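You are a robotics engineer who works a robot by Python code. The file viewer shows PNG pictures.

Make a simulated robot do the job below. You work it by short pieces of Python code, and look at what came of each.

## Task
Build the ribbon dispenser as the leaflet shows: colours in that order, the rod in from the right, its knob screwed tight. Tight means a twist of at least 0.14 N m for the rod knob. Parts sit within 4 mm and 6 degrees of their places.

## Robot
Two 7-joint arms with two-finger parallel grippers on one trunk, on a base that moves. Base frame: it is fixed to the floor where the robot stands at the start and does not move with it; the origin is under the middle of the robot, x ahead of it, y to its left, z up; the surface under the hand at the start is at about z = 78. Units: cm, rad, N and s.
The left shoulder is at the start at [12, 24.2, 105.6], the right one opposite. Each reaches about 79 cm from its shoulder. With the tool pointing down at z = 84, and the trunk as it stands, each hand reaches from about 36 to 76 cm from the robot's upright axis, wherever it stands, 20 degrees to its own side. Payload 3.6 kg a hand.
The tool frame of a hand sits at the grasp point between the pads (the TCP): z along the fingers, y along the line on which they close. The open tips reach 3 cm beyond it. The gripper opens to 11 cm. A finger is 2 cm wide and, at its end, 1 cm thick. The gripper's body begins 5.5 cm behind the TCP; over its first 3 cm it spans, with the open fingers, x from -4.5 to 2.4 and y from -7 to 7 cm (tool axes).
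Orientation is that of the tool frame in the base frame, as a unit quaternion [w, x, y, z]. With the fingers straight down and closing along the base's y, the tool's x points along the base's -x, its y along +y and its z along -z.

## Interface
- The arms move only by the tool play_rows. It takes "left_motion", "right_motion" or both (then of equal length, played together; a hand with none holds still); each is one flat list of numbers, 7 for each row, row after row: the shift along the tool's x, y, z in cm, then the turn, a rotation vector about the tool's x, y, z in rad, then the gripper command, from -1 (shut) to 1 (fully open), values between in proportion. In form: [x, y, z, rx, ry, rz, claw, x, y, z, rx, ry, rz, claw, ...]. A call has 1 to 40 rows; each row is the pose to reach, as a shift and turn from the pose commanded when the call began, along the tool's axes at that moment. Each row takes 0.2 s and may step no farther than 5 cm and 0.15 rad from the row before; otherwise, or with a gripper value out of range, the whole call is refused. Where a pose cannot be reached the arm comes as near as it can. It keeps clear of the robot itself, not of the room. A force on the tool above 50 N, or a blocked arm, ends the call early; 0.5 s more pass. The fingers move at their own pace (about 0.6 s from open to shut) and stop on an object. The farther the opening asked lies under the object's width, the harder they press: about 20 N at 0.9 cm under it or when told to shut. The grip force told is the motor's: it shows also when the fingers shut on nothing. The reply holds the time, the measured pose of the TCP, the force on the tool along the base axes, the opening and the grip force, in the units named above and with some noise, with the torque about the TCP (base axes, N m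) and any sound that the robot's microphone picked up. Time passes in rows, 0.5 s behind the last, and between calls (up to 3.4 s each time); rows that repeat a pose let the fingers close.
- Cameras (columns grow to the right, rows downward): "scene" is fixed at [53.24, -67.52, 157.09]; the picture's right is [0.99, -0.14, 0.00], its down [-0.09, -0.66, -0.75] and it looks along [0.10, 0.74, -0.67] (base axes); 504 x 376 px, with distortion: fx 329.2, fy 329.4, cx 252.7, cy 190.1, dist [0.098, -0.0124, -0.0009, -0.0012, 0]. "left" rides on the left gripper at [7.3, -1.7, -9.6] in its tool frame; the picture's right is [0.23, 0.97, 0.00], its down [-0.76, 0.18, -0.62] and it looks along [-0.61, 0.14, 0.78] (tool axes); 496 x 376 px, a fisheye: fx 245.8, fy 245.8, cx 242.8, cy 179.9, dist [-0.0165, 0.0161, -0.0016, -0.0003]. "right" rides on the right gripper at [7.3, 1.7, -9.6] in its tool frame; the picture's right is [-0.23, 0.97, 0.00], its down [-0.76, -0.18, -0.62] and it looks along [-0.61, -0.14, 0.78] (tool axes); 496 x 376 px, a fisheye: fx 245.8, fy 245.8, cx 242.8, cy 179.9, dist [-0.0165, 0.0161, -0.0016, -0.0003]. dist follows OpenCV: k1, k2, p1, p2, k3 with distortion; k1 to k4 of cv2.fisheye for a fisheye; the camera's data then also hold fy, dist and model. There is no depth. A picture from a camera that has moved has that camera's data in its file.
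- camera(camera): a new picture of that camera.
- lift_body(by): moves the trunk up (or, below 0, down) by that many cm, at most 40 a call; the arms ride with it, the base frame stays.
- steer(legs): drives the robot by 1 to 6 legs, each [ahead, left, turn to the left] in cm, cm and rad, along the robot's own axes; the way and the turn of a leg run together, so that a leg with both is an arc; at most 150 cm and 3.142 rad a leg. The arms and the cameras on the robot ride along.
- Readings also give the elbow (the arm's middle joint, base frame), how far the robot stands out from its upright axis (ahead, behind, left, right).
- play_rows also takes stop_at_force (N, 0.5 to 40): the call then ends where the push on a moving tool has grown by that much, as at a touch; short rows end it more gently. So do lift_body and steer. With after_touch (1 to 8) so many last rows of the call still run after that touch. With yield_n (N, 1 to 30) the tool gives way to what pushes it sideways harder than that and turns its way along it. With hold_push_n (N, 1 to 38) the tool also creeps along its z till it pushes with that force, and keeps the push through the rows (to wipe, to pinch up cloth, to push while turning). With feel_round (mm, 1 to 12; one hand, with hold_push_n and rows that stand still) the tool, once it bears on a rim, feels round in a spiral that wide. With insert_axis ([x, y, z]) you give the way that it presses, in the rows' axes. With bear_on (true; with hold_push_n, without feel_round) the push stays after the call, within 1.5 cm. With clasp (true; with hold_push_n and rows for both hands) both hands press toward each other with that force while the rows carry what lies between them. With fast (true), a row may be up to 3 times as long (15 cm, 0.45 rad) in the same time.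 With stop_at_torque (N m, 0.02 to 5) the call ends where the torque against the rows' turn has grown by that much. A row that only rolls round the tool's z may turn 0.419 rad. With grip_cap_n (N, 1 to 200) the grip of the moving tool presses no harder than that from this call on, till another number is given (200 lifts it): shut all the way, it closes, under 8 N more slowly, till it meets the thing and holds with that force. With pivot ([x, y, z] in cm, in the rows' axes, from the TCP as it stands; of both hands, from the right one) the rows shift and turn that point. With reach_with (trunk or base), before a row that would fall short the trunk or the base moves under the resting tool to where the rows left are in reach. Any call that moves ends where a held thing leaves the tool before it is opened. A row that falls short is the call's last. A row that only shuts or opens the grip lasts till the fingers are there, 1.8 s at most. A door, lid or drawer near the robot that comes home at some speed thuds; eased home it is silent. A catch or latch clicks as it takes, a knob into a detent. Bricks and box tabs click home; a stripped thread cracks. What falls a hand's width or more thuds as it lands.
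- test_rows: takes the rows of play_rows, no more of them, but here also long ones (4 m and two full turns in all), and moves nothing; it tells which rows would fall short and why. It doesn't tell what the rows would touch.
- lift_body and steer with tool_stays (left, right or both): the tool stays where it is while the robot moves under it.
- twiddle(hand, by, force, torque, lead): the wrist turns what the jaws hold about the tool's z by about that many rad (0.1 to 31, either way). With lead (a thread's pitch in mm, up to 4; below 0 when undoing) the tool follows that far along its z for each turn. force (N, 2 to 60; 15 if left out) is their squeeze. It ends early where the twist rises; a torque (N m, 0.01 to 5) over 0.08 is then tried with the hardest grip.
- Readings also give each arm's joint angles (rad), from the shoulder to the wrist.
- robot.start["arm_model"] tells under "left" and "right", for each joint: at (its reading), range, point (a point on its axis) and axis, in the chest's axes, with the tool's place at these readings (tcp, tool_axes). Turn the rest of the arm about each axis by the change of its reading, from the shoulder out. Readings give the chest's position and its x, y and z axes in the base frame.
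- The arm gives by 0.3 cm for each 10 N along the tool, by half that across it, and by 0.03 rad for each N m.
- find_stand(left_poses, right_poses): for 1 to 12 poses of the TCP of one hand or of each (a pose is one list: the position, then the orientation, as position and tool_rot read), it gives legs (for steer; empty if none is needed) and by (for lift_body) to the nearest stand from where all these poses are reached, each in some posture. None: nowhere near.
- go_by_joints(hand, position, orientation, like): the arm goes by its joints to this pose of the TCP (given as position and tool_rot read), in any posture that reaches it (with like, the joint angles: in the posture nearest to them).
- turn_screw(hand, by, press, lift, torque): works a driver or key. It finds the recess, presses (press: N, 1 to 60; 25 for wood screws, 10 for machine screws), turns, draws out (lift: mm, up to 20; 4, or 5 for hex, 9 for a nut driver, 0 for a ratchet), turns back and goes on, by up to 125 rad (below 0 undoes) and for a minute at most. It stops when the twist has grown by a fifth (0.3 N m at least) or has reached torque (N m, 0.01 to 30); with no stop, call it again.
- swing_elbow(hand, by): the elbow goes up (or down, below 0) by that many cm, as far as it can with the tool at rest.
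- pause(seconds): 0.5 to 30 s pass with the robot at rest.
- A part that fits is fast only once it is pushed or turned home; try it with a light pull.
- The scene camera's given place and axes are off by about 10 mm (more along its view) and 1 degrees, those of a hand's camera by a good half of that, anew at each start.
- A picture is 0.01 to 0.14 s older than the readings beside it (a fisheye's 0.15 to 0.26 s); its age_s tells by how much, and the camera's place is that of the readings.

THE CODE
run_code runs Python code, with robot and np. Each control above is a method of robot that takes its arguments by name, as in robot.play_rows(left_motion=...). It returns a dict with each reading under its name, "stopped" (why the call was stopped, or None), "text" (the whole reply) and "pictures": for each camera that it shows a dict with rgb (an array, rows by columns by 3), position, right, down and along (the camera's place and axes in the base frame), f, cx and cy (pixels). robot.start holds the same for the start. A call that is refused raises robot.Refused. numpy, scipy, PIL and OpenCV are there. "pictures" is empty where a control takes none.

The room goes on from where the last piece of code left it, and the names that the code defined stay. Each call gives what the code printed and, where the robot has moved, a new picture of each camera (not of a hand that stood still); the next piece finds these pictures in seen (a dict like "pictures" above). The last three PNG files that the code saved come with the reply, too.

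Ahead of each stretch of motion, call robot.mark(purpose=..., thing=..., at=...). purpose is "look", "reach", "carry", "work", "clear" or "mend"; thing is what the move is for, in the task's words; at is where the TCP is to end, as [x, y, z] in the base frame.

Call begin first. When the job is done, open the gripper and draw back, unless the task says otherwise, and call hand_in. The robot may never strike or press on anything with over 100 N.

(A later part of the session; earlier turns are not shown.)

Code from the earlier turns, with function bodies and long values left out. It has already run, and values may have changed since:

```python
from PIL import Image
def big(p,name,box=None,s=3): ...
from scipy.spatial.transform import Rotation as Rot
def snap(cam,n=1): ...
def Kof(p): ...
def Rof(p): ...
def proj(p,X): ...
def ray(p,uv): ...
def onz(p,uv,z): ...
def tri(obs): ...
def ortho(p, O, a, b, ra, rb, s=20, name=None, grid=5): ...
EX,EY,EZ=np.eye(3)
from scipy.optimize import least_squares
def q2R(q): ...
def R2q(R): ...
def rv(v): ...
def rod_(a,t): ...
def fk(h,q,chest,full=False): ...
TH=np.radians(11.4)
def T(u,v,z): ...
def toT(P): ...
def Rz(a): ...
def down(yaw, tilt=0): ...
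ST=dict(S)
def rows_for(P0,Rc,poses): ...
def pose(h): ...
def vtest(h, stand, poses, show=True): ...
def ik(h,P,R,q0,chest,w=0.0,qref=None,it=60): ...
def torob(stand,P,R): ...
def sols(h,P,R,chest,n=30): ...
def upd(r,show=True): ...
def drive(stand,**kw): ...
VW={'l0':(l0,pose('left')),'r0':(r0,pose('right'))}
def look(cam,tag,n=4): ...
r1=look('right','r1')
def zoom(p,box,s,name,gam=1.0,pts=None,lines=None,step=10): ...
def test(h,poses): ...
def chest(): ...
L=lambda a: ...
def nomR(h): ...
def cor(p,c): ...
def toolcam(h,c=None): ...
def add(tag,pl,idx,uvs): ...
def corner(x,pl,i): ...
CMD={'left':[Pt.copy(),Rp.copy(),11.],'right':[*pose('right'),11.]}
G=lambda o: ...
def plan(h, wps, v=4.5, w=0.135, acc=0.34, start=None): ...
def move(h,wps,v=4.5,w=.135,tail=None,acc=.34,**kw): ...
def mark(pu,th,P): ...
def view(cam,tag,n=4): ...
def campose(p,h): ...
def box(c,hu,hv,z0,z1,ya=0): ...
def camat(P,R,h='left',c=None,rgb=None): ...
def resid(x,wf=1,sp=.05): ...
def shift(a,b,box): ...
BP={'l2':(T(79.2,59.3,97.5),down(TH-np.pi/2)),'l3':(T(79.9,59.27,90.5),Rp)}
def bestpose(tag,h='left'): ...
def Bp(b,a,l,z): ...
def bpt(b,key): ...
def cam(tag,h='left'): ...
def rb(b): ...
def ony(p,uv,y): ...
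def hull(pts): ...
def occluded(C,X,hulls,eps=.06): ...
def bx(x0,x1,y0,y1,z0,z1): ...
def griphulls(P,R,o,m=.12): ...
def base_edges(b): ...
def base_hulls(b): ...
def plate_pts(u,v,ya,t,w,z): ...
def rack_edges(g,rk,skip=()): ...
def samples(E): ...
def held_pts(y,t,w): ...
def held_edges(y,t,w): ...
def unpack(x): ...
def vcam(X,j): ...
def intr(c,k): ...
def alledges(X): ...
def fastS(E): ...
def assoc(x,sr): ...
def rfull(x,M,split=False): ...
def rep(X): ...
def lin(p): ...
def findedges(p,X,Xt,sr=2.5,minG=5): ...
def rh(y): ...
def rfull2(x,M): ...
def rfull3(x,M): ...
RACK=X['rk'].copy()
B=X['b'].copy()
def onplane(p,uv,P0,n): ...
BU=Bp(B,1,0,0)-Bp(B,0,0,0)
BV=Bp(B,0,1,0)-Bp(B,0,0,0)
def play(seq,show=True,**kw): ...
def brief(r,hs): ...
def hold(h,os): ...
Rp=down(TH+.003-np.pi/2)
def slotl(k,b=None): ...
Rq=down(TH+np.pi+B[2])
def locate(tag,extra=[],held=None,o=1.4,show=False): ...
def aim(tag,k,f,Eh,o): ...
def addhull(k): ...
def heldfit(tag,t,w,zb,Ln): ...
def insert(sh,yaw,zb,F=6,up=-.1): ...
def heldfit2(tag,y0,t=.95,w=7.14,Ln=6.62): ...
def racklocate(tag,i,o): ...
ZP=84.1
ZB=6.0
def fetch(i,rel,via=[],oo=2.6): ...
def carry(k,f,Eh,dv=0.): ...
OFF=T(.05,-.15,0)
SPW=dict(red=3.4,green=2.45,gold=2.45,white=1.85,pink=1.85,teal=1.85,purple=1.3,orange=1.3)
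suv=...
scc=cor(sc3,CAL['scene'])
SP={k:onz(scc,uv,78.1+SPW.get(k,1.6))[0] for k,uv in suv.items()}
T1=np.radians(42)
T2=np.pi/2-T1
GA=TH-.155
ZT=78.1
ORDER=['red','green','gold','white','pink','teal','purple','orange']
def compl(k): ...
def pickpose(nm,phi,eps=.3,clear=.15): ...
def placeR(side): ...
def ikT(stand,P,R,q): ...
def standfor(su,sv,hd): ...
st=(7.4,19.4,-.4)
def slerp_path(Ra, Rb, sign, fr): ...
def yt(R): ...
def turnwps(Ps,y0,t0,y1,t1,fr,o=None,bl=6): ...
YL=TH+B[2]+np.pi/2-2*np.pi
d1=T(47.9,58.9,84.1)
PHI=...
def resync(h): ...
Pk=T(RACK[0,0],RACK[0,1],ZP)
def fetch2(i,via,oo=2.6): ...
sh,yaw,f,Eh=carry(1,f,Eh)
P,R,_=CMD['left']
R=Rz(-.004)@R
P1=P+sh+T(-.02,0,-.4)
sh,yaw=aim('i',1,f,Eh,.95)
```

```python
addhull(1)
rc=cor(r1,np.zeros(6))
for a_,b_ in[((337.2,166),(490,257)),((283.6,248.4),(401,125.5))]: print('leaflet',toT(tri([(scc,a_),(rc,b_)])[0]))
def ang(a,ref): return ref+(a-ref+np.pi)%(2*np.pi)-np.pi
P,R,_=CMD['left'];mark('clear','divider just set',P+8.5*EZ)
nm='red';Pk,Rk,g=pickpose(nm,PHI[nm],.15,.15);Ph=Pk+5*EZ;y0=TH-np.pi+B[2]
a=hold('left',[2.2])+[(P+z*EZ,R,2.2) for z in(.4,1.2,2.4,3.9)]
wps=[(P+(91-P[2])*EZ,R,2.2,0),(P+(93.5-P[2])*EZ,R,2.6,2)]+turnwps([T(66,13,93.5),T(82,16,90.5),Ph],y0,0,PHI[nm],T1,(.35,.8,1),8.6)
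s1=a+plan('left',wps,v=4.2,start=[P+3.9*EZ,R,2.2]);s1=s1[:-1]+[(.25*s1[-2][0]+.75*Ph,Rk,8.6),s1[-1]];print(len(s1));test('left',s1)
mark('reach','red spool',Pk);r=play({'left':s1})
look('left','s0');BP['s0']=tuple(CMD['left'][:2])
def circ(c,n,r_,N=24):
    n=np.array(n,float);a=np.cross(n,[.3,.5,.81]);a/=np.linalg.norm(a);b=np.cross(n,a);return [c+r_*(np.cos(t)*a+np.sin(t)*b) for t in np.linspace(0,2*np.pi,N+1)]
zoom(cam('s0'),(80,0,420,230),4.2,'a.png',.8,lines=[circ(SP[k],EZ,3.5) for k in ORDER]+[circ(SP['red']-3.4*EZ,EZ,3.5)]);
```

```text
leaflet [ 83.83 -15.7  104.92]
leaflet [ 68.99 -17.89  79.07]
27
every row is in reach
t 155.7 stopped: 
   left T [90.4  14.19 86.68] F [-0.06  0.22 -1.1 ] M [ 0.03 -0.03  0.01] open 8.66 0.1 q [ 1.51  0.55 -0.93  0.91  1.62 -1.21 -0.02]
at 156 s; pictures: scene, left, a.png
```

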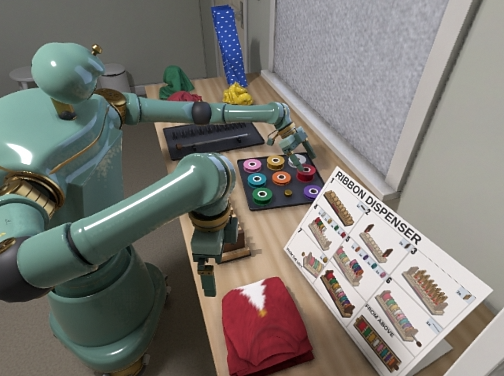

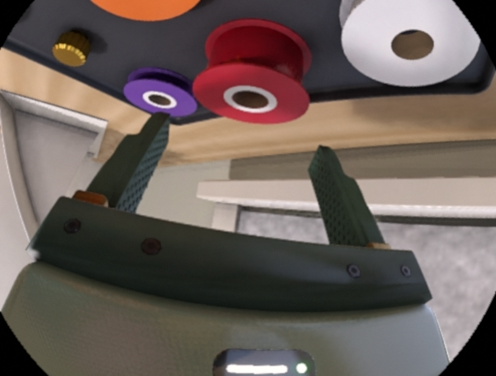

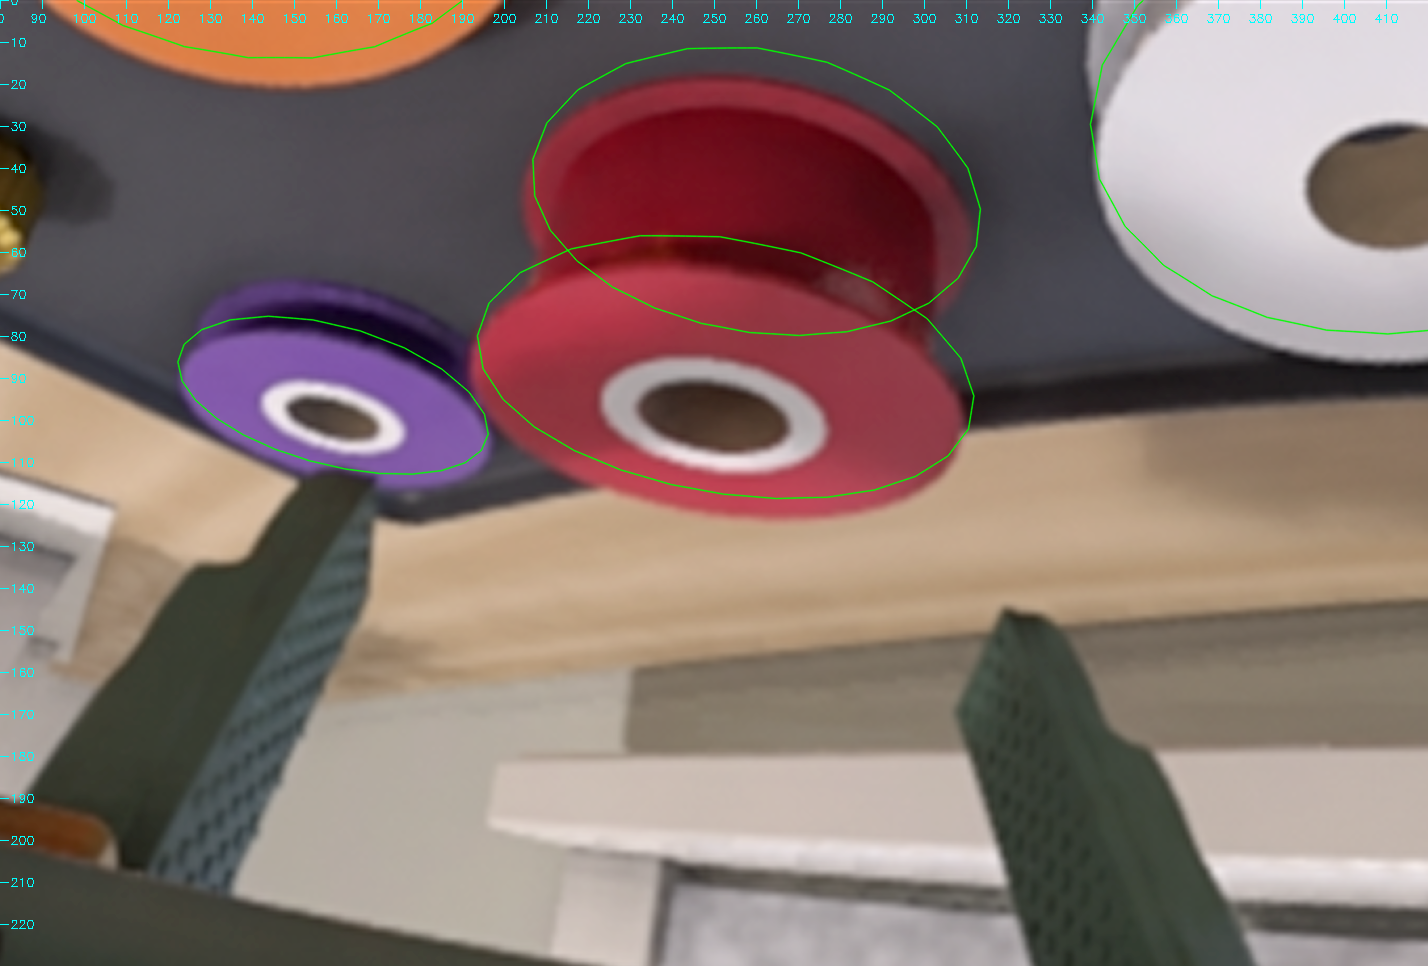

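```python
def cpts(c,n,r_,th,ref):
    n=n/np.linalg.norm(n);a=ref-n*(n@ref);a/=np.linalg.norm(a);b=np.cross(n,a)
    return c+r_*(np.cos(th)[:,None]*a+np.sin(th)[:,None]*b),r_*.02*(-np.sin(th)[:,None]*a+np.cos(th)[:,None]*b)
def fitc(c,model,y0,prior,H,srs=(9,5,2.5,1.5),minG=6):
    y=np.array(y0,float)
    for sr in srs:
        Xs,D=model(y);ok,uv,n,g_,pol=findedges(c,Xs,Xs+D,sr,minG);ok&=~occluded(c['position'],Xs,H)
        s=least_squares(lambda y:np.r_[((proj(c,model(y)[0][ok])-uv[ok])*n[ok]).sum(1),prior(y)],y,loss='soft_l1' if sr>2 else 'cauchy',f_scale=.5,x_scale='jac');y=s.x
    return y,ok.sum(),float(np.median(np.abs(s.fun[:ok.sum()]))*1.48)
def flatfit(tag,nm,R0_=3.5,sR=.01,sZ=.3,o=8.6,srs=(9,5,2.5,1.5),name='a.png'):
    c=cam(tag);P,R=bestpose(tag);ref=c['position']-SP[nm];ref[2]=0
    def model(y):
        t=cpts(np.array([y[0],y[1],y[2]+y[3]]),EZ,y[4],np.linspace(0,2*np.pi,60,endpoint=False),ref);b=cpts(y[:3],EZ,y[4],np.linspace(-1.4,1.4,28),ref)
        return np.r_[t[0],b[0]],np.r_[t[1],b[1]]
    y,n,e=fitc(c,model,[*SP[nm][:2],ZT,SPW[nm],R0_],lambda y:[(y[4]-R0_)/sR*.5,(y[2]-ZT)/sZ*.5],griphulls(P,R,o),srs)
    print(nm,'centre',toT(y[:3]),'w %.2f R %.3f'%(y[3],y[4]),n,round(e,2))
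    uv=proj(c,y[:3])[0]
    if name: zoom(c,(uv[0]-90,max(uv[1]-70,0),uv[0]+90,uv[1]+100),4,name,.8,lines=[circ(y[:3],EZ,y[4],48),circ(y[:3]+y[3]*EZ,EZ,y[4],48)])
    return y
sv=SP['red'].copy();SP['red']=sv+T(.35,-.4,0)
y=flatfit('s0','red',3.5,1,.01);print(toT(onz(scc,suv['red'],y[2]+y[3])))
y=flatfit('s0','red',3.5,.001,2)
for nm in['purple','white']:
    SP[nm]=SP[nm]+T(.35,-.4,0);flatfit('s0',nm,3.5,1,.01,name='b.png' if nm=='purple' else 'c.png')
```

```text
red centre [91.68 12.19 78.1 ] w 3.43 R 3.624 85 0.14
[[91.17 12.78 81.53]]
red centre [91.36 12.53 78.47] w 3.31 R 3.500 85 0.14
purple centre [90.01  1.25 78.1 ] w 0.90 R 3.690 65 0.12
white centre [92.48 21.93 78.1 ] w 1.82 R 3.605 44 0.09
at 156 s; pictures: a.png, b.png, c.png
```

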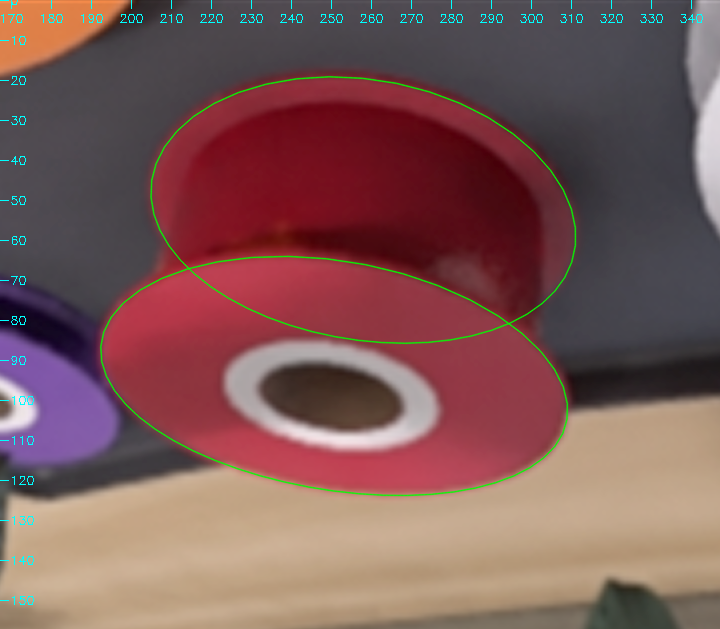

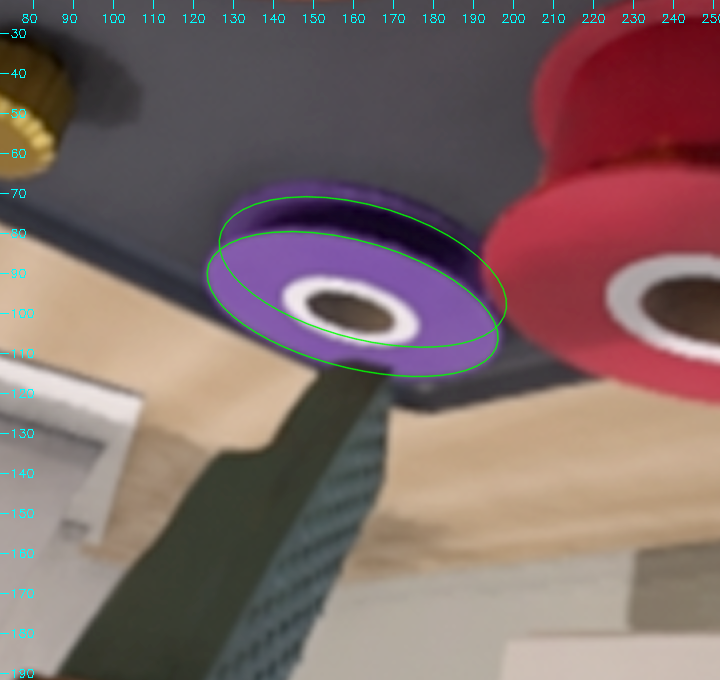

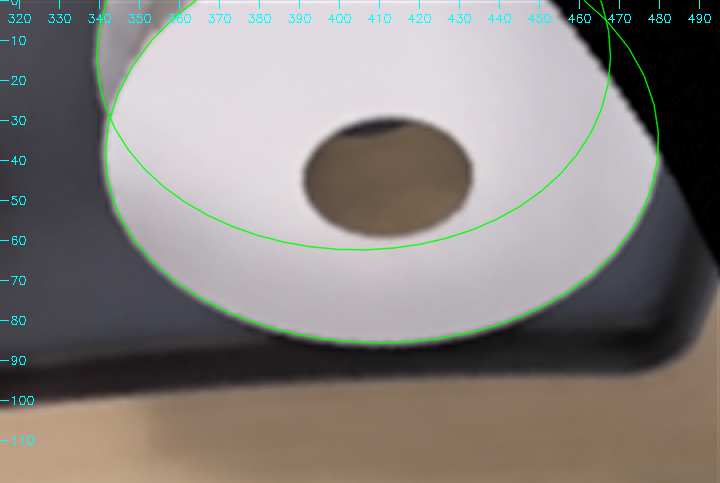

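```python
ZT=78.15
def pickpose(nm,phi,eps=.15,clear=.2):
    R=down(phi,T1);h=np.array([np.cos(phi),np.sin(phi),0]);c=SP[nm].copy();c[2]=ZT
    w=SPW[nm];Lw=c-eps*h+clear*EZ;tip=Lw-.96*R[:,0];P=tip-3*R[:,2]
    return P,R,R.T@(c+w/2*EZ-P)
SP['red']=T(91.6,12.28,81.55)
def grab(nm,tag,o=8.6):
    Pk,Rk,g=pickpose(nm,PHI[nm]);Pb,_=bestpose(tag);Pc=CMD['left'][0]+(Pk-Pb);P1=Pc+3.2*EZ
    r=play({'left':plan('left',[(P1,Rk,o,1),(Pc,Rk,o)],v=1.4,acc=.4)+[(Pc,Rk,0)]*2})
    look('left','sg');BP['sg']=tuple(CMD['left'][:2]);return g
def spoolfit(tag,nm,g,Rr,srs=(9,5,2.5,1.5),name='a.png',tilt0=0):
    c=toolcam('left');c['rgb']=VW[tag][0]['rgb'];a0=down(0,T1).T@EZ
    def geo(y): return y[:3],rv([0,y[4],y[5]])@a0,y[3]
    def model(y):
        cc,a,w=geo(y);ref=c['position']-cc
        t=cpts(cc+a*w/2,a,Rr,np.r_[np.linspace(-1.45,1.45,36),np.linspace(1.9,4.4,20)],ref);b=cpts(cc-a*w/2,a,Rr,np.linspace(-1.45,1.45,36),ref)
        return np.r_[t[0],b[0]],np.r_[t[1],b[1]]
    y,n,e=fitc(c,model,[*g,SPW[nm],tilt0,0],lambda y:[y[1]/.05*.5,(y[3]-SPW[nm])/.2*.5,y[4]/.1*.5,y[5]/.02*.5],griphulls(np.zeros(3),np.eye(3),2*Rr),srs)
    cc,a,w=geo(y);print('in hand',cc,'w %.2f tilt %.3f %.3f'%(w,y[4],y[5]),n,round(e,2))
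    if name: zoom(c,(140,30,360,240),4,name,.8,lines=[circ(cc+s*a*w/2,a,Rr,48) for s in(1,-1)])
    return cc,a,w
g=grab('red','s0');print(g)
cc,a_,w=spoolfit('sg','red',g,ST['left_opening']/2+.03)
```

```text
t 158.3 stopped: 
   left T [90.84 13.45 81.33] F [-0.28 -0.27  2.75] M [-0.06 -0.09  0.03] open 6.32 18.3 q [ 1.45  0.48 -0.91  0.78  1.59 -1.09 -0.16]
[-0.16  0.    1.99]
in hand [-0.12  0.1   2.38] w 4.05 tilt 0.104 0.001 62 0.54
at 158 s; pictures: scene, left, a.png
```

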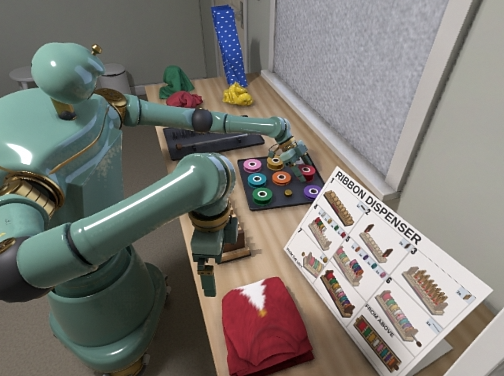

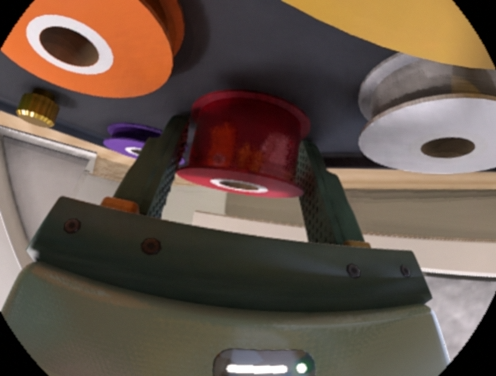

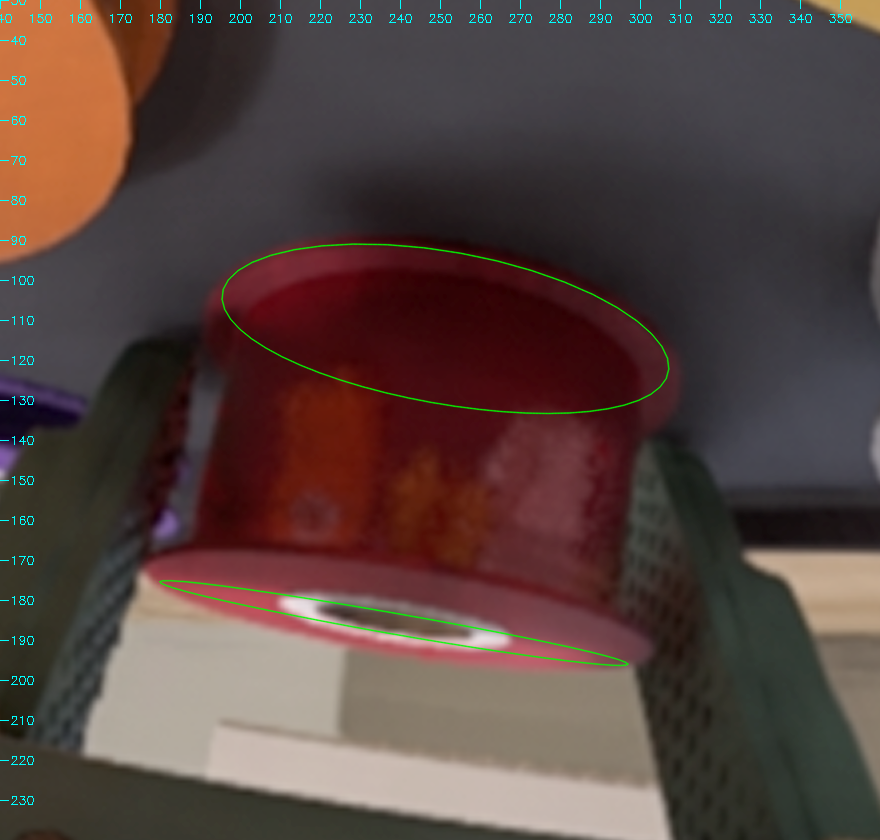

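```python
for Rr in(3.2,3.3,3.4,3.5):
    print(Rr,end=' ');cc,a_,w=spoolfit('sg','red',g,Rr,name='a.png' if Rr==3.3 else None)
zoom(VW['sg'][0],(150,80,340,220),7,'b.png',.55);
```

```text
3.2 in hand [-0.14  0.11  2.41] w 4.07 tilt 0.104 0.001 62 0.54
3.3 in hand [-0.25  0.11  2.56] w 4.10 tilt 0.104 0.004 61 0.6
3.4 in hand [-0.57  0.14  3.16] w 4.23 tilt 0.087 -0.064 60 0.37
3.5 in hand [-0.82  0.19  3.58] w 4.38 tilt 0.085 -0.075 56 0.39
at 158 s; pictures: a.png, b.png
```

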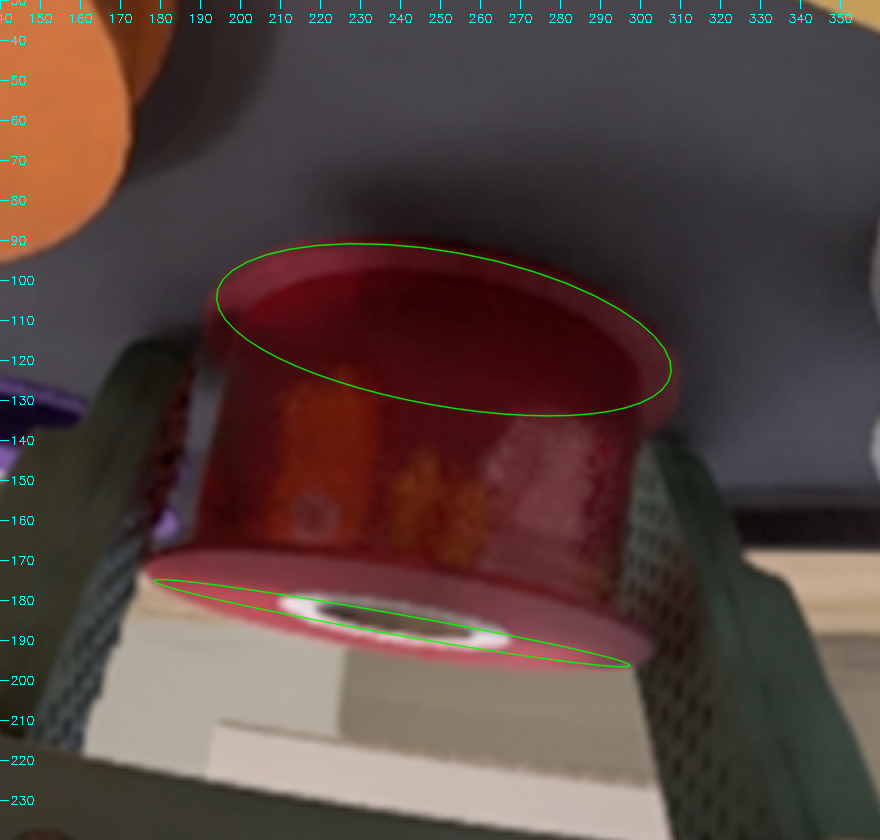

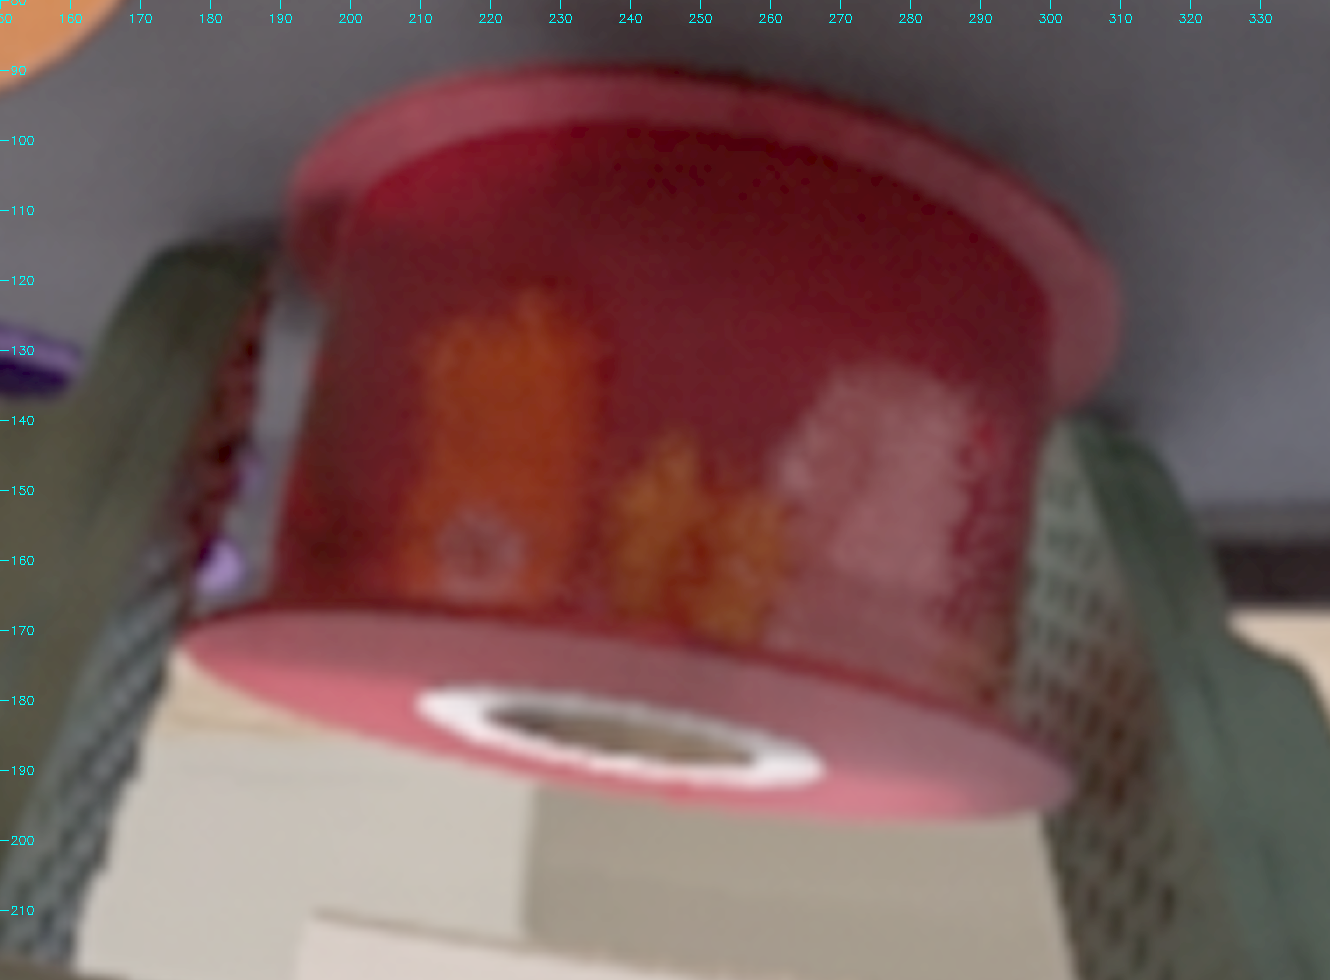

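```python
c0,c1=cam('s0'),cam('sg')
for nm,a_,b_ in[('purple',(159,99.5),(134.5,149.5)),('white',(412,44.5),(447.5,147.5)),('red',(249.7,99.3),(238.5,185))]:
    Xh,e=tri([(c0,a_),(c1,b_)]);Xs,e2=tri([(c0,a_),(c1,b_),(scc,suv[nm])]);print(nm,toT(Xh),e,toT(Xs),e2)
top=[(176.3,171.5),(185,168.5),(205,167),(235,169.5),(265,175.3),(290,183.5),(303.3,192),(295,196),(275,197.3),(250,195),(220,189.3),(190,179.5)]
bot=[(190.7,111),(197,101),(212,92.5),(235,89),(260,91.7),(285,100.5),(302,111.5),(310,124),(307,134)]
def rimfit(c,top,bot,Rr,a0,y0):
    th=np.linspace(0,2*np.pi,720)
    def res(y):
        a=rv([0,y[4],0])@a0;out=[]
        for pts,s in[(top,1),(bot,-1)]:
            uv=proj(c,cpts(y[:3]+s*a*y[3]/2,a,Rr,th,EY)[0]);d=np.linalg.norm(uv[None]-np.array(pts)[:,None],axis=2);k=d.argmin(1);t=uv[(k+1)%720]-uv[k-1];t/=np.linalg.norm(t,axis=1)[:,None]
            out.append(np.cross(t,np.array(pts)-uv[k]))
        return np.concatenate(out)
    s=least_squares(res,y0);return s.x,np.sqrt(np.mean(s.fun**2))
a0=down(0,T1).T@EZ;P,R=bestpose('sg')
for Rr in(3.2,3.3,3.5):
    y,e=rimfit(toolcam('left'),top,bot,Rr,a0,[0,0,2,3.3,0]);print(Rr,y,e,'centre',toT(P+R@y[:3]),'bottom z',(P+R@y[:3])[2]-y[3]/2)
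```

```text
purple [89.38  1.9  79.29] [array([-3.5, -1.7]), array([3.9, 1.8])] [89.21  2.52 79.52] [array([-3. , -2.2]), array([3.9, 3. ]), array([-0.1,  0.2])]
white [92.28 22.01 80.05] [array([ 1.3, -0.5]), array([-1.7,  0.4])] [91.97 21.98 80.14] [array([-0.2, -3.4]), array([-2.1, -0.2]), array([ 0.2, -0.4])]
red [91.6  12.28 81.58] [array([0.2, 0. ]), array([-0.2, -0. ])] [91.2  12.66 81.71] [array([-0.1, -2.5]), array([-1.1,  0.9]), array([ 0.3, -0.2])]
3.2 [ 0.23  0.05  1.6   3.46 -0.01] 0.6317487112742741 centre [91.31 12.7  79.9 ] bottom z 78.16952450570311
3.3 [ 0.03  0.1   1.94  3.57 -0.01] 0.6317487112743004 centre [91.57 12.42 79.79] bottom z 78.00479342629205
3.5 [-0.38  0.19  2.61  3.79 -0.01] 0.631748711274245 centre [92.09 11.87 79.57] bottom z 77.67533130652403
at 158 s; pictures: none, as the robot has not moved
```

```python
ims=[]
for c in(c0,c1):
    row=[]
    for cc,Rr,w in[(T(91.31,12.7,78.17),3.2,3.46),(T(91.68,12.19,78.1),3.62,3.43)]:
        row.append(zoom(c,(160,0,340,210),3.5,None,.7,lines=[circ(cc,EZ,Rr,48),circ(cc+w*EZ,EZ,Rr,48)]))
    ims.append(np.hstack(row))
Image.fromarray(np.vstack(ims)).save('a.png')
for t_ in('s0','sg'):
    p,(P,R)=VW[t_];print(toT(P),toT(campose(p,'left')[0]),toT(BP[t_][0]),yt(R),yt(campose(p,'left')[1]),toT(cam(t_)['position']),p['age_s'])
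pn=snap('left',3);print(shift(VW['sg'][0],pn,(0,20,170,170)),shift(VW['sg'][0],pn,(180,80,320,200)))
```

```text
[90.4  14.19 86.68] [90.5  14.08 86.72] [90.33 13.98 86.67] (np.float64(-0.7368626468049516), np.float64(0.7348650914906121)) (np.float64(-0.7372388683162129), np.float64(0.7359834795111829)) [82.59 22.22 88.9 ] 0.196
[90.84 13.45 81.33] [90.73 13.36 81.3 ] [90.71 13.39 81.21] (np.float64(-0.7376909498692458), np.float64(0.7396894930027711)) (np.float64(-0.7361682816776185), np.float64(0.7371895859110312)) [82.95 21.59 83.44] 0.175
[ 0. -0.] [ 0. -0.]
at 158 s; pictures: a.png
```

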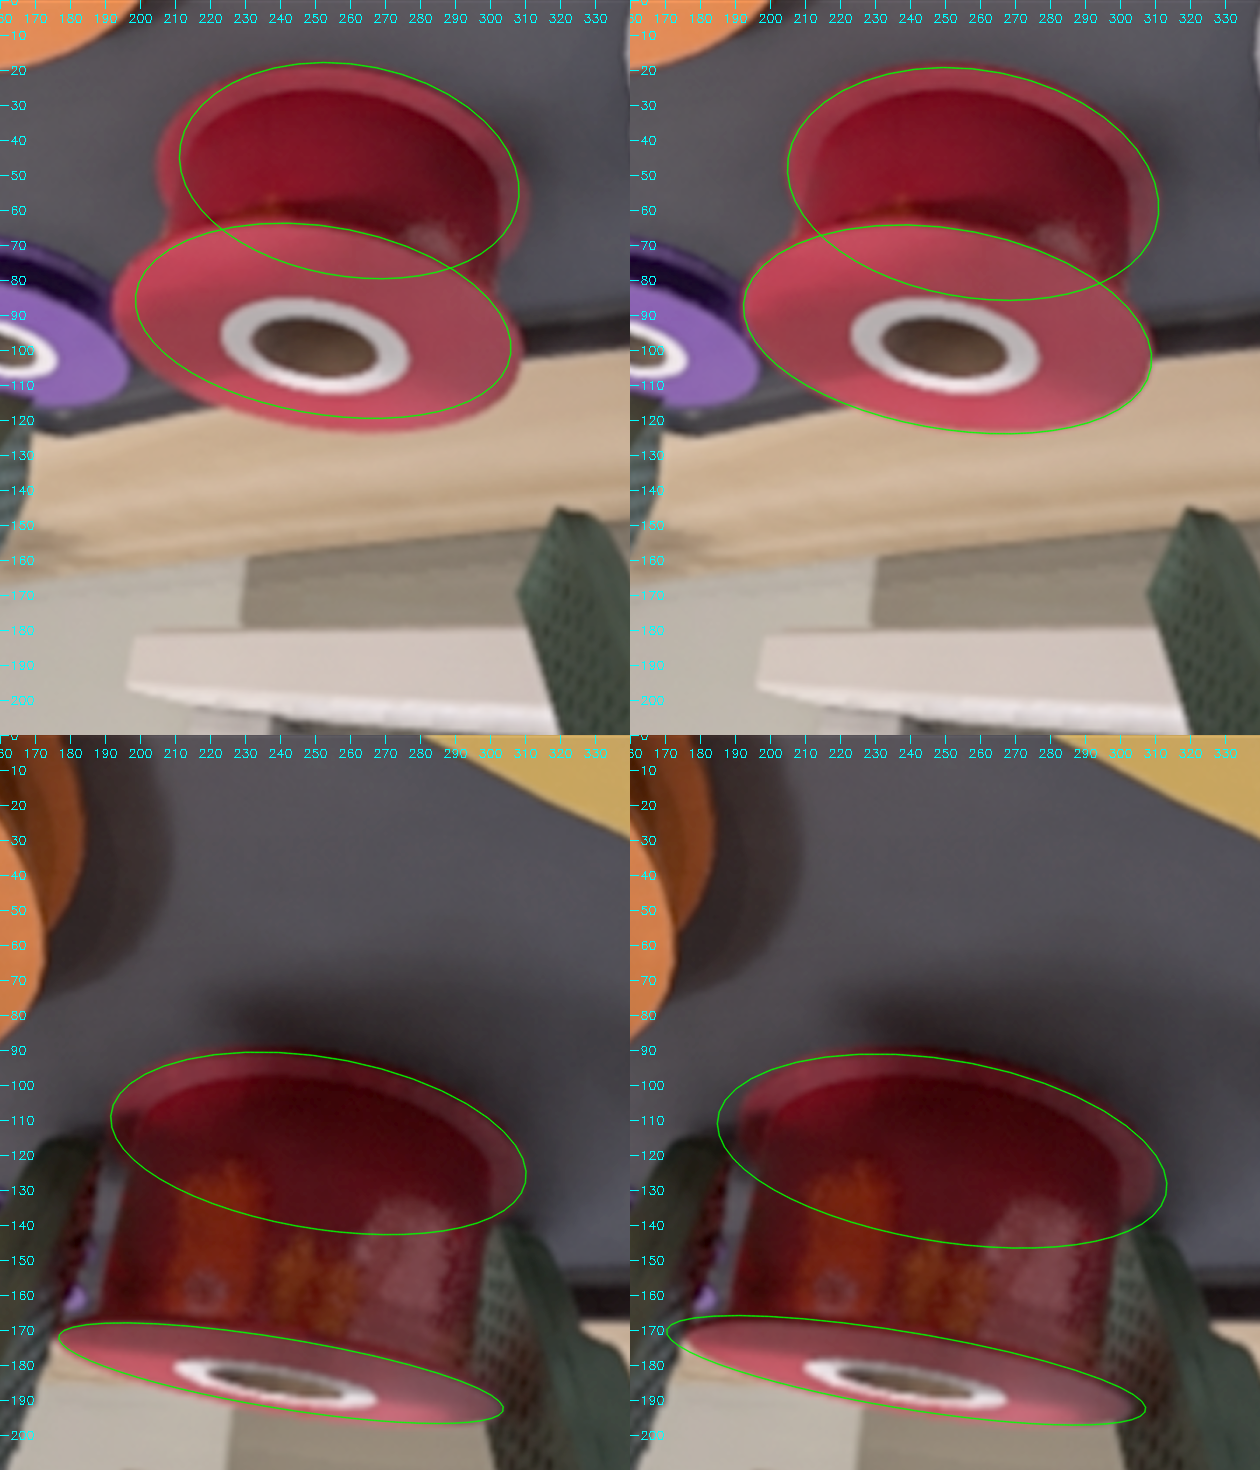

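```python
mark('mend','red spool',CMD['left'][0])
r=play({'left':hold('left',[0,0,0,0])},grip_cap_n=5);print(r['text'])
look('left','sg');BP['sg']=tuple(CMD['left'][:2])
zoom(cam('sg'),(150,70,340,220),6,'a.png',.6,lines=[circ(T(91.68,12.19,78.1),EZ,3.62,48),circ(T(91.68,12.19,81.53),EZ,3.62,48)]);
```

```text
t 159.3 stopped: 
   left T [90.81 13.45 81.33] F [-0.1   0.3   2.33] M [-0.06  0.02 -0.02] open 6.52 6.4 q [ 1.45  0.48 -0.91  0.79  1.59 -1.09 -0.16]
time_s: 159.3
left_position: [86.36, 31.13, 81.33]
left_tool_rot: [0.337, 0.336, 0.87, -0.131]
left_ft_force: [-1.1, -0.6, 2.7]
left_mean force: [-0.16, 0.27, 2.33]
left_torque: [-0.06, 0.01, -0.02]
left_opening: 6.52
left_gripper_force: 6.4
left_joint angles: [1.445, 0.476, -0.909, 0.785, 1.588, -1.091, -0.161]
left_elbow: [49.26, 47.98, 95.73]
right_position: [51.62, -26.1, 106.85]
right_tool_rot: [-0.001, 0.101, 0.995, 0.0]
right_ft_force: [0.3, -0.9, 0.6]
right_mean force: [0.05, -0.18, 0.25]
right_torque: [-0.05, 0.01, -0.01]
right_opening: 11.0
right_gripper_force: 0.1
right_joint angles: [2.384, 0.878, -1.731, 1.372, -2.199, 2.403, 2.74]
right_elbow: [24.7, -31.41, 116.33]
left joints allow a turn about the tool's z of: [2.793, -3.142]
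trunk travel left (down, up): [-17.6, 58.7]
robot x, y, heading: [3.4, 20.34, -0.204]
stands out: [83.5, 29.0, 43.7, 53.1]
chest position: [13.42, 18.12, 106.09]
chest axes: [[0.9397, -0.1932, -0.2821], [0.2014, 0.9795, 0.0002], [0.2763, -0.057, 0.9594]]
at 159 s; pictures: scene, a.png
```

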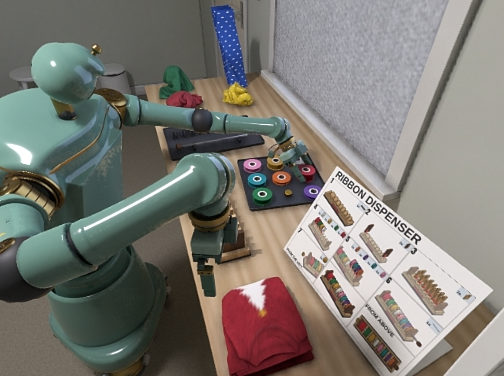

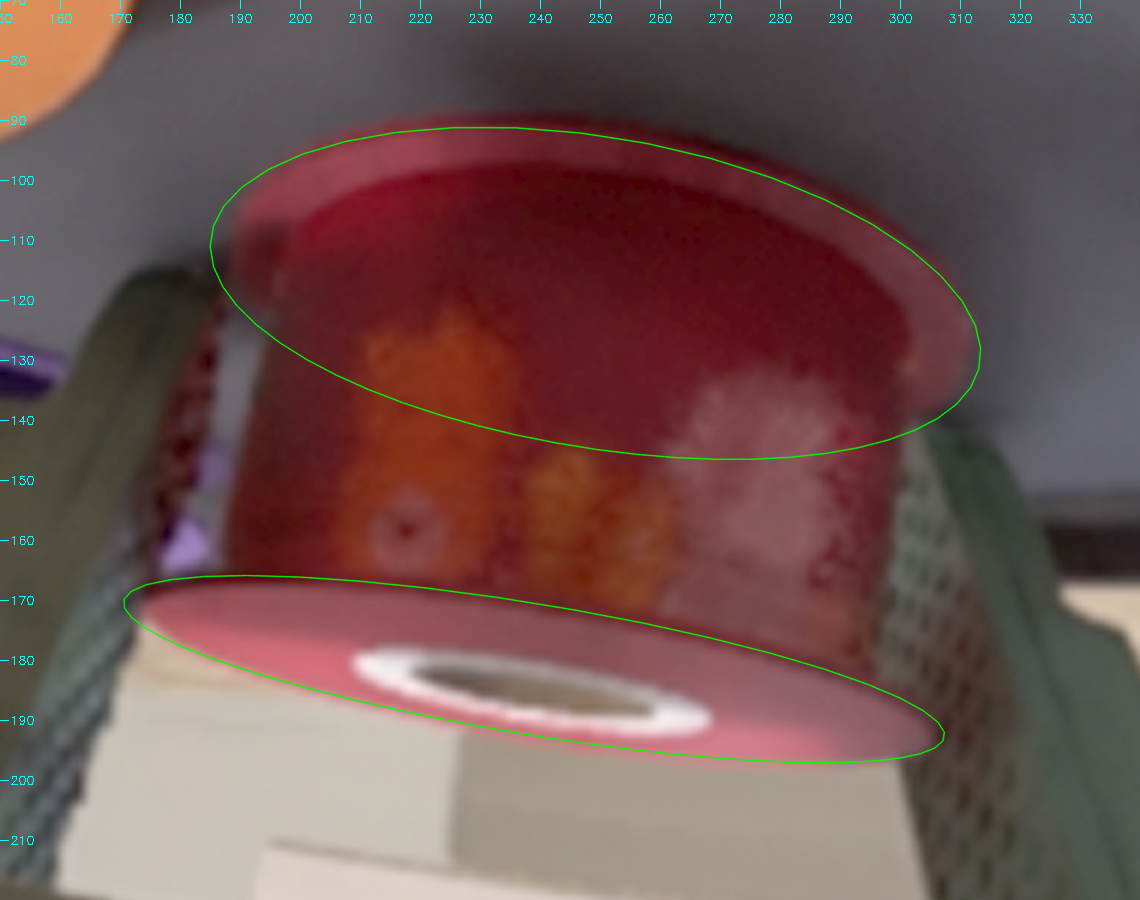

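```python
PL=TH+B[2]-np.pi/2
def rollR(phi,f): return down(phi+f*(PL-phi),T1+f*(T2-T1))@rv([0,0,np.pi*f])
RL=rollR(0,1);print(np.abs(RL-placeR('L')).max())
def spcarry(nm,g,zc=91.6,cap=6):
    k=ORDER.index(nm);P,R,_=CMD['left'];phi=PHI[nm];Ph=Bp(B,0,compl(k),zc)+OFF-RL@g
    P1=P+6*EZ;mid=[P1+(Ph+1.5*EZ-P1)*f for f in(.33,.66,.95)]
    for m_,z in zip(mid,(92,94.3,Ph[2]+1)): m_[2]=z
    wps=[(P1,R,0,3)]+[(m_,rollR(phi,f),0,8) for m_,f in zip(mid,(.33,.66,.97))]+[(Ph,RL,0)]
    s1=plan('left',wps,v=3.5,w=.145,acc=.25);s1=s1+[s1[-1]];rr=test('left',s1);print(len(s1))
    if 'every' not in rr['text']: raise Exception('reach')
    mark('carry',nm+' spool',Ph-5*EZ);r=play({'left':s1},grip_cap_n=cap)
    look('left','sh');BP['sh']=tuple(CMD['left'][:2])
P,R=bestpose('sg');g=R.T@(T(91.65,12.22,79.85)-P);print(g);OFF=T(.08,-.12,0)
spcarry('red',g)
big(VW['sh'][0],'a.png',None,3)
```

```text
2.220446049250313e-16
[-0.17  0.05  2.04]
left hand would fall short: row 26 (row 26: joint 3, 7 at its end (1 is at the shoulder); short by 0.3 cm and 0.052 rad; another posture of the arm reaches the last pose; with reach_with the robot looks for a place from which the rows are in reach)
31
Traceback (most recent call last):
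  File "code74", line 15, in <module>
    spcarry('red',g)
    ~~~~~~~^^^^^^^^^
  File "code74", line 11, in spcarry
    if 'every' not in rr['text']: raise Exception('reach')
                                  ^^^^^^^^^^^^^^^^^^^^^^^^
Exception: reach
at 159 s; pictures: scene
```

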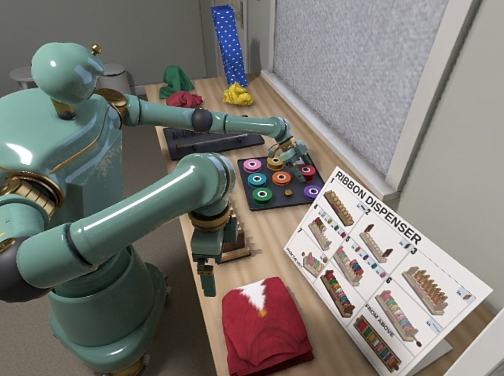

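```python
def sppath(nm,g,zc=91.6,fp=(.33,.66,.95),fr=(.33,.66,.97),zs=(91.5,94.3)):
    k=ORDER.index(nm);P,R,_=CMD['left'];phi=PHI[nm];Ph=Bp(B,0,compl(k),zc)+OFF-RL@g
    P1=P+6*EZ;mid=[P1+(Ph-P1)*f for f in fp]
    for m_,z in zip(mid,(*zs,Ph[2]+.6)): m_[2]=z
    wps=[(P1,R,0,3)]+[(m_,rollR(phi,f),0,8) for m_,f in zip(mid,fr)]+[(Ph,RL,0)]
    return plan('left',wps,v=3.5,w=.145,acc=.25),Ph
for fp,fr in[((.33,.66,.95),(.33,.66,.97)),((.35,.7,.97),(.3,.6,.88)),((.4,.78,.99),(.3,.6,.85)),((.28,.58,.88),(.33,.66,.97))]:
    s1,Ph=sppath('red',g,fp=fp,fr=fr);print(fp,fr,len(s1),end=' ');test('left',s1+[(Ph-5*EZ,RL)])
    q=np.array(ST['left_joint angles'])
q=np.array(ST['left_joint angles'])
for P_,R_,_ in s1[::3]+[(Ph-5*EZ,RL,0)]:
    q,e,m,el=ik('left',P_,R_,q,chest(),w=.03,it=20);print(toT(P_),q,round(m,2),toT(el))
```

```text
(0.33, 0.66, 0.95) (0.33, 0.66, 0.97) 30 left hand would fall short: row 26, 31 (row 26: joint 3, 7 at its end (1 is at the shoulder); short by 0.1 cm and 0.105 rad; another posture of the arm reaches the last pose; with reach_with the robot looks for a place from which the rows are in reach)
(0.35, 0.7, 0.97) (0.3, 0.6, 0.88) 30 left hand would fall short: row 26, 27, 28, 29, 31 (row 26: joint 3, 7 at its end (1 is at the shoulder); short by 0.2 cm and 0.401 rad; another posture of the arm reaches the last pose; with reach_with the robot looks for a place from which the rows are in reach)
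(0.4, 0.78, 0.99) (0.3, 0.6, 0.85) 30 left hand would fall short: row 26, 27, 28, 29, 31 (row 26: joint 4 at its end (1 is at the shoulder); short by 0.6 cm and 4.608 rad; another posture of the arm reaches the last pose; with reach_with the robot looks for a place from which the rows are in reach)
(0.28, 0.58, 0.88) (0.33, 0.66, 0.97) 31 left hand would fall short: row 31, 32 (row 31: joint 3, 7 at its end (1 is at the shoulder); short by 0.8 cm and 0.017 rad; another posture of the arm reaches the last pose; with reach_with the robot looks for a place from which the rows are in reach)
[90.71 13.39 82.06] [ 1.46  0.48 -0.91  0.8   1.59 -1.11 -0.14] 0.77 [57.73 37.46 96.02]
[89.43 13.35 87.44] [ 1.5   0.56 -0.92  0.98  1.62 -1.23 -0.09] 0.94 [58.04 39.63 97.55]
[86.13 13.24 89.14] [ 1.46  0.65 -0.9   1.2   1.65 -1.26 -0.39] 1.05 [57.44 42.63 97.02]
[82.51 13.13 90.58] [ 1.43  0.72 -0.89  1.38  1.7  -1.31 -0.7 ] 1.12 [56.84 44.9  96.86]
[78.8  13.01 91.85] [ 1.4   0.78 -0.87  1.54  1.74 -1.34 -1.02] 0.97 [56.18 46.82 96.72]
[74.99 12.88 92.92] [ 1.35  0.84 -0.83  1.7   1.78 -1.36 -1.36] 0.82 [55.42 48.52 96.44]
[71.13 12.76 93.69] [ 1.32  0.87 -0.8   1.83  1.83 -1.39 -1.69] 0.69 [54.83 49.69 96.28]
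[67.11 12.63 94.04] [ 1.27  0.9  -0.76  1.96  1.85 -1.39 -2.04] 0.55 [54.06 50.8  95.75]
[63.01 12.49 93.93] [ 1.2   0.92 -0.71  2.09  1.86 -1.39 -2.39] 0.43 [53.24 51.67 94.91]
[59.19 12.37 93.64] [ 1.14  0.92 -0.68  2.19  1.88 -1.42 -2.74] 0.26 [52.72 51.87 94.02]
[54.36 12.21 93.09] [ 1.09  0.93 -0.67  2.35  1.81 -1.42 -2.73] 0.16 [52.09 52.35 93.33]
[54.36 12.21 88.09] [ 0.92  0.92 -0.67  2.34  1.67 -1.33 -2.84] 0.16 [49.98 53.04 90.57]
at 159 s; pictures: scene
```

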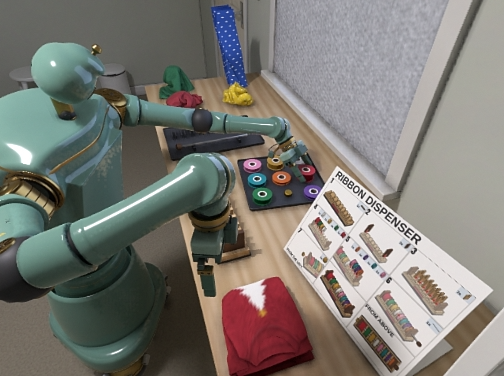

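```python
def mixR(phi,f,m):
    A=rollR(phi,f);Bm=down(phi+f*(YL-phi),T1+f*(-T2-T1));return rv(m*Rot.from_matrix(Bm@A.T).as_rotvec())@A
def sppath(nm,g,zc=91.6,fp=(.33,.66,.93),fr=(.33,.66,.95),zs=(91.5,94.),m=0,psi=0):
    k=ORDER.index(nm);P,R,_=CMD['left'];phi=PHI[nm];Rf=rv(BV*psi)@RL;Ph=Bp(B,0,compl(k),zc)+OFF-Rf@g
    P1=P+6*EZ;mid=[P1+(Ph-P1)*f for f in fp]
    for m_,z in zip(mid,(*zs,Ph[2]+.6)): m_[2]=z
    wps=[(P1,R,0,3)]+[(m_,rv(BV*psi*f)@mixR(phi,f,m),0,8) for m_,f in zip(mid,fr)]+[(Ph,Rf,0)]
    return plan('left',wps,v=3.5,w=.145,acc=.25),Ph,Rf
for m in(0,.5,1):
    for psi in(-.08,0,.08):
        s1,Ph,Rf=sppath('red',g,m=m,psi=psi);print(m,psi,len(s1),end=' ');test('left',s1+[(Ph-k*EZ,Rf) for k in(1,2,3,4,5)])
```

```text
0 -0.08 30 left hand would fall short: row 25, 26, 27, 28, 29, 30, 31, 32, 33, 34, 35 (row 25: joint 3, 7 at its end (1 is at the shoulder); short by 0.3 cm and 0.384 rad; another posture of the arm reaches the last pose; with reach_with the robot looks for a place from which the rows are in reach)
0 0 30 left hand would fall short: row 26, 31, 32, 33, 34, 35 (row 26: joint 3, 7 at its end (1 is at the shoulder); short by 0.2 cm and 0.105 rad; another posture of the arm reaches the last pose; with reach_with the robot looks for a place from which the rows are in reach)
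0 0.08 30 every row is in reach
0.5 -0.08 31 left hand would fall short: row 26, 27, 28, 29, 30, 31, 32, 33, 34, 35, 36 (row 26: joint 3, 7 at its end (1 is at the shoulder); short by 0.3 cm and 0.96 rad; another posture of the arm reaches the last pose; with reach_with the robot looks for a place from which the rows are in reach)
0.5 0 31 left hand would fall short: row 26, 27, 28, 29, 30, 31, 32, 33, 34, 35, 36 (row 26: joint 3, 7 at its end (1 is at the shoulder); short by 0.5 cm and 0.716 rad; another posture of the arm reaches the last pose; with reach_with the robot looks for a place from which the rows are in reach)
0.5 0.08 31 left hand would fall short: row 27, 28 (row 27: joint 3, 7 at its end (1 is at the shoulder); short by 0.3 cm and 0.349 rad; another posture of the arm reaches the last pose; with reach_with the robot looks for a place from which the rows are in reach)
1 -0.08 33 left hand would fall short: row 27, 28, 29, 30, 31, 32, 33, 34, 35, 36, 37, 38 (row 27: joint 7 at its end (1 is at the shoulder); short by 0.3 cm and 1.414 rad; another posture of the arm reaches the last pose; with reach_with the robot looks for a place from which the rows are in reach)
1 0 33 left hand would fall short: row 28, 29, 30, 31, 32, 34, 35, 36, 37, 38 (row 28: joint 7 at its end (1 is at the shoulder); short by 0.3 cm and 1.204 rad; another posture of the arm reaches the last pose; with reach_with the robot looks for a place from which the rows are in reach)
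1 0.08 33 left hand would fall short: row 28, 29, 30, 31 (row 28: joint 3, 7 at its end (1 is at the shoulder); short by 0.4 cm and 0.942 rad; another posture of the arm reaches the last pose; with reach_with the robot looks for a place from which the rows are in reach)
at 159 s; pictures: scene
```

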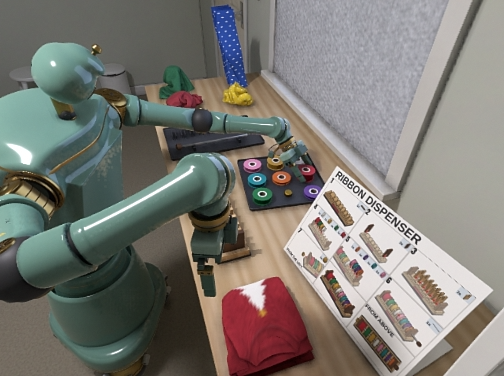

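```python
def fingerpts(o):
    pts=[]
    for s in(-1,1):
        for x in np.linspace(-.98,.98,9):
            for z in np.arange(-5.5,3.01,.125):
                for y in(o/2,o/2+.3,o/2+(1 if z>.3 else 1.42)): pts.append((x,s*y,z))
    for x,z in[(-2.4,-5.5),(2.4,-5.5),(-4.5,-5.5),(-4.5,-8.5)]:
        for y in np.linspace(-4,4,9): pts.append((x,y,z))
    return np.array(pts)
def minheight(k,g,Rf,du,o,m=.12):
    pts=(fingerpts(o)-g)@Rf.T;a=pts@BU+du;l=pts@BV+compl(k);z=pts[:,2];need=-1e9
    for j in range(9):
        t,top=(.7,87.37) if j in(0,8) else(.48,85.38)
        i=(np.abs(a)<3.57+m)&(np.abs(l-slotl(j))<t+m+.05)
        if i.any(): need=max(need,(top+m-z[i]).max())
    return need,83.95+abs(du)
for nm in['red','green','white','purple','orange']:
    g_=pickpose(nm,0)[2];k=ORDER.index(nm)
    print(nm,[(psi,du,round(minheight(k,g_,rv(BV*psi)@RL,du,6.5)[0],2)) for psi,du in[(0,0),(.08,0),(.12,.65),(.2,.8),(.3,1.0)]])
for psi in(.15,.2,.3):
    s1,Ph,Rf=sppath('red',g,psi=psi);print(psi,len(s1),end=' ');test('left',s1+[(Ph-k*EZ,Rf) for k in(1,2,3,4,5,6)])
```

```text
red [(0, 0, np.float64(87.03)), (0.08, 0, np.float64(87.31)), (0.12, 0.65, np.float64(86.64)), (0.2, 0.8, np.float64(86.39)), (0.3, 1.0, np.float64(86.09))]
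green [(0, 0, np.float64(85.87)), (0.08, 0, np.float64(86.15)), (0.12, 0.65, np.float64(85.48)), (0.2, 0.8, np.float64(85.22)), (0.3, 1.0, np.float64(84.89))]
white [(0, 0, np.float64(86.37)), (0.08, 0, np.float64(86.65)), (0.12, 0.65, np.float64(85.98)), (0.2, 0.8, np.float64(85.71)), (0.3, 1.0, np.float64(85.37))]
purple [(0, 0, np.float64(86.79)), (0.08, 0, np.float64(87.07)), (0.12, 0.65, np.float64(86.39)), (0.2, 0.8, np.float64(86.12)), (0.3, 1.0, np.float64(85.77))]
orange [(0, 0, np.float64(86.79)), (0.08, 0, np.float64(87.07)), (0.12, 0.65, np.float64(86.39)), (0.2, 0.8, np.float64(86.12)), (0.3, 1.0, np.float64(85.77))]
0.15 30 every row is in reach
0.2 29 every row is in reach
0.3 29 every row is in reach
at 159 s; pictures: scene
```

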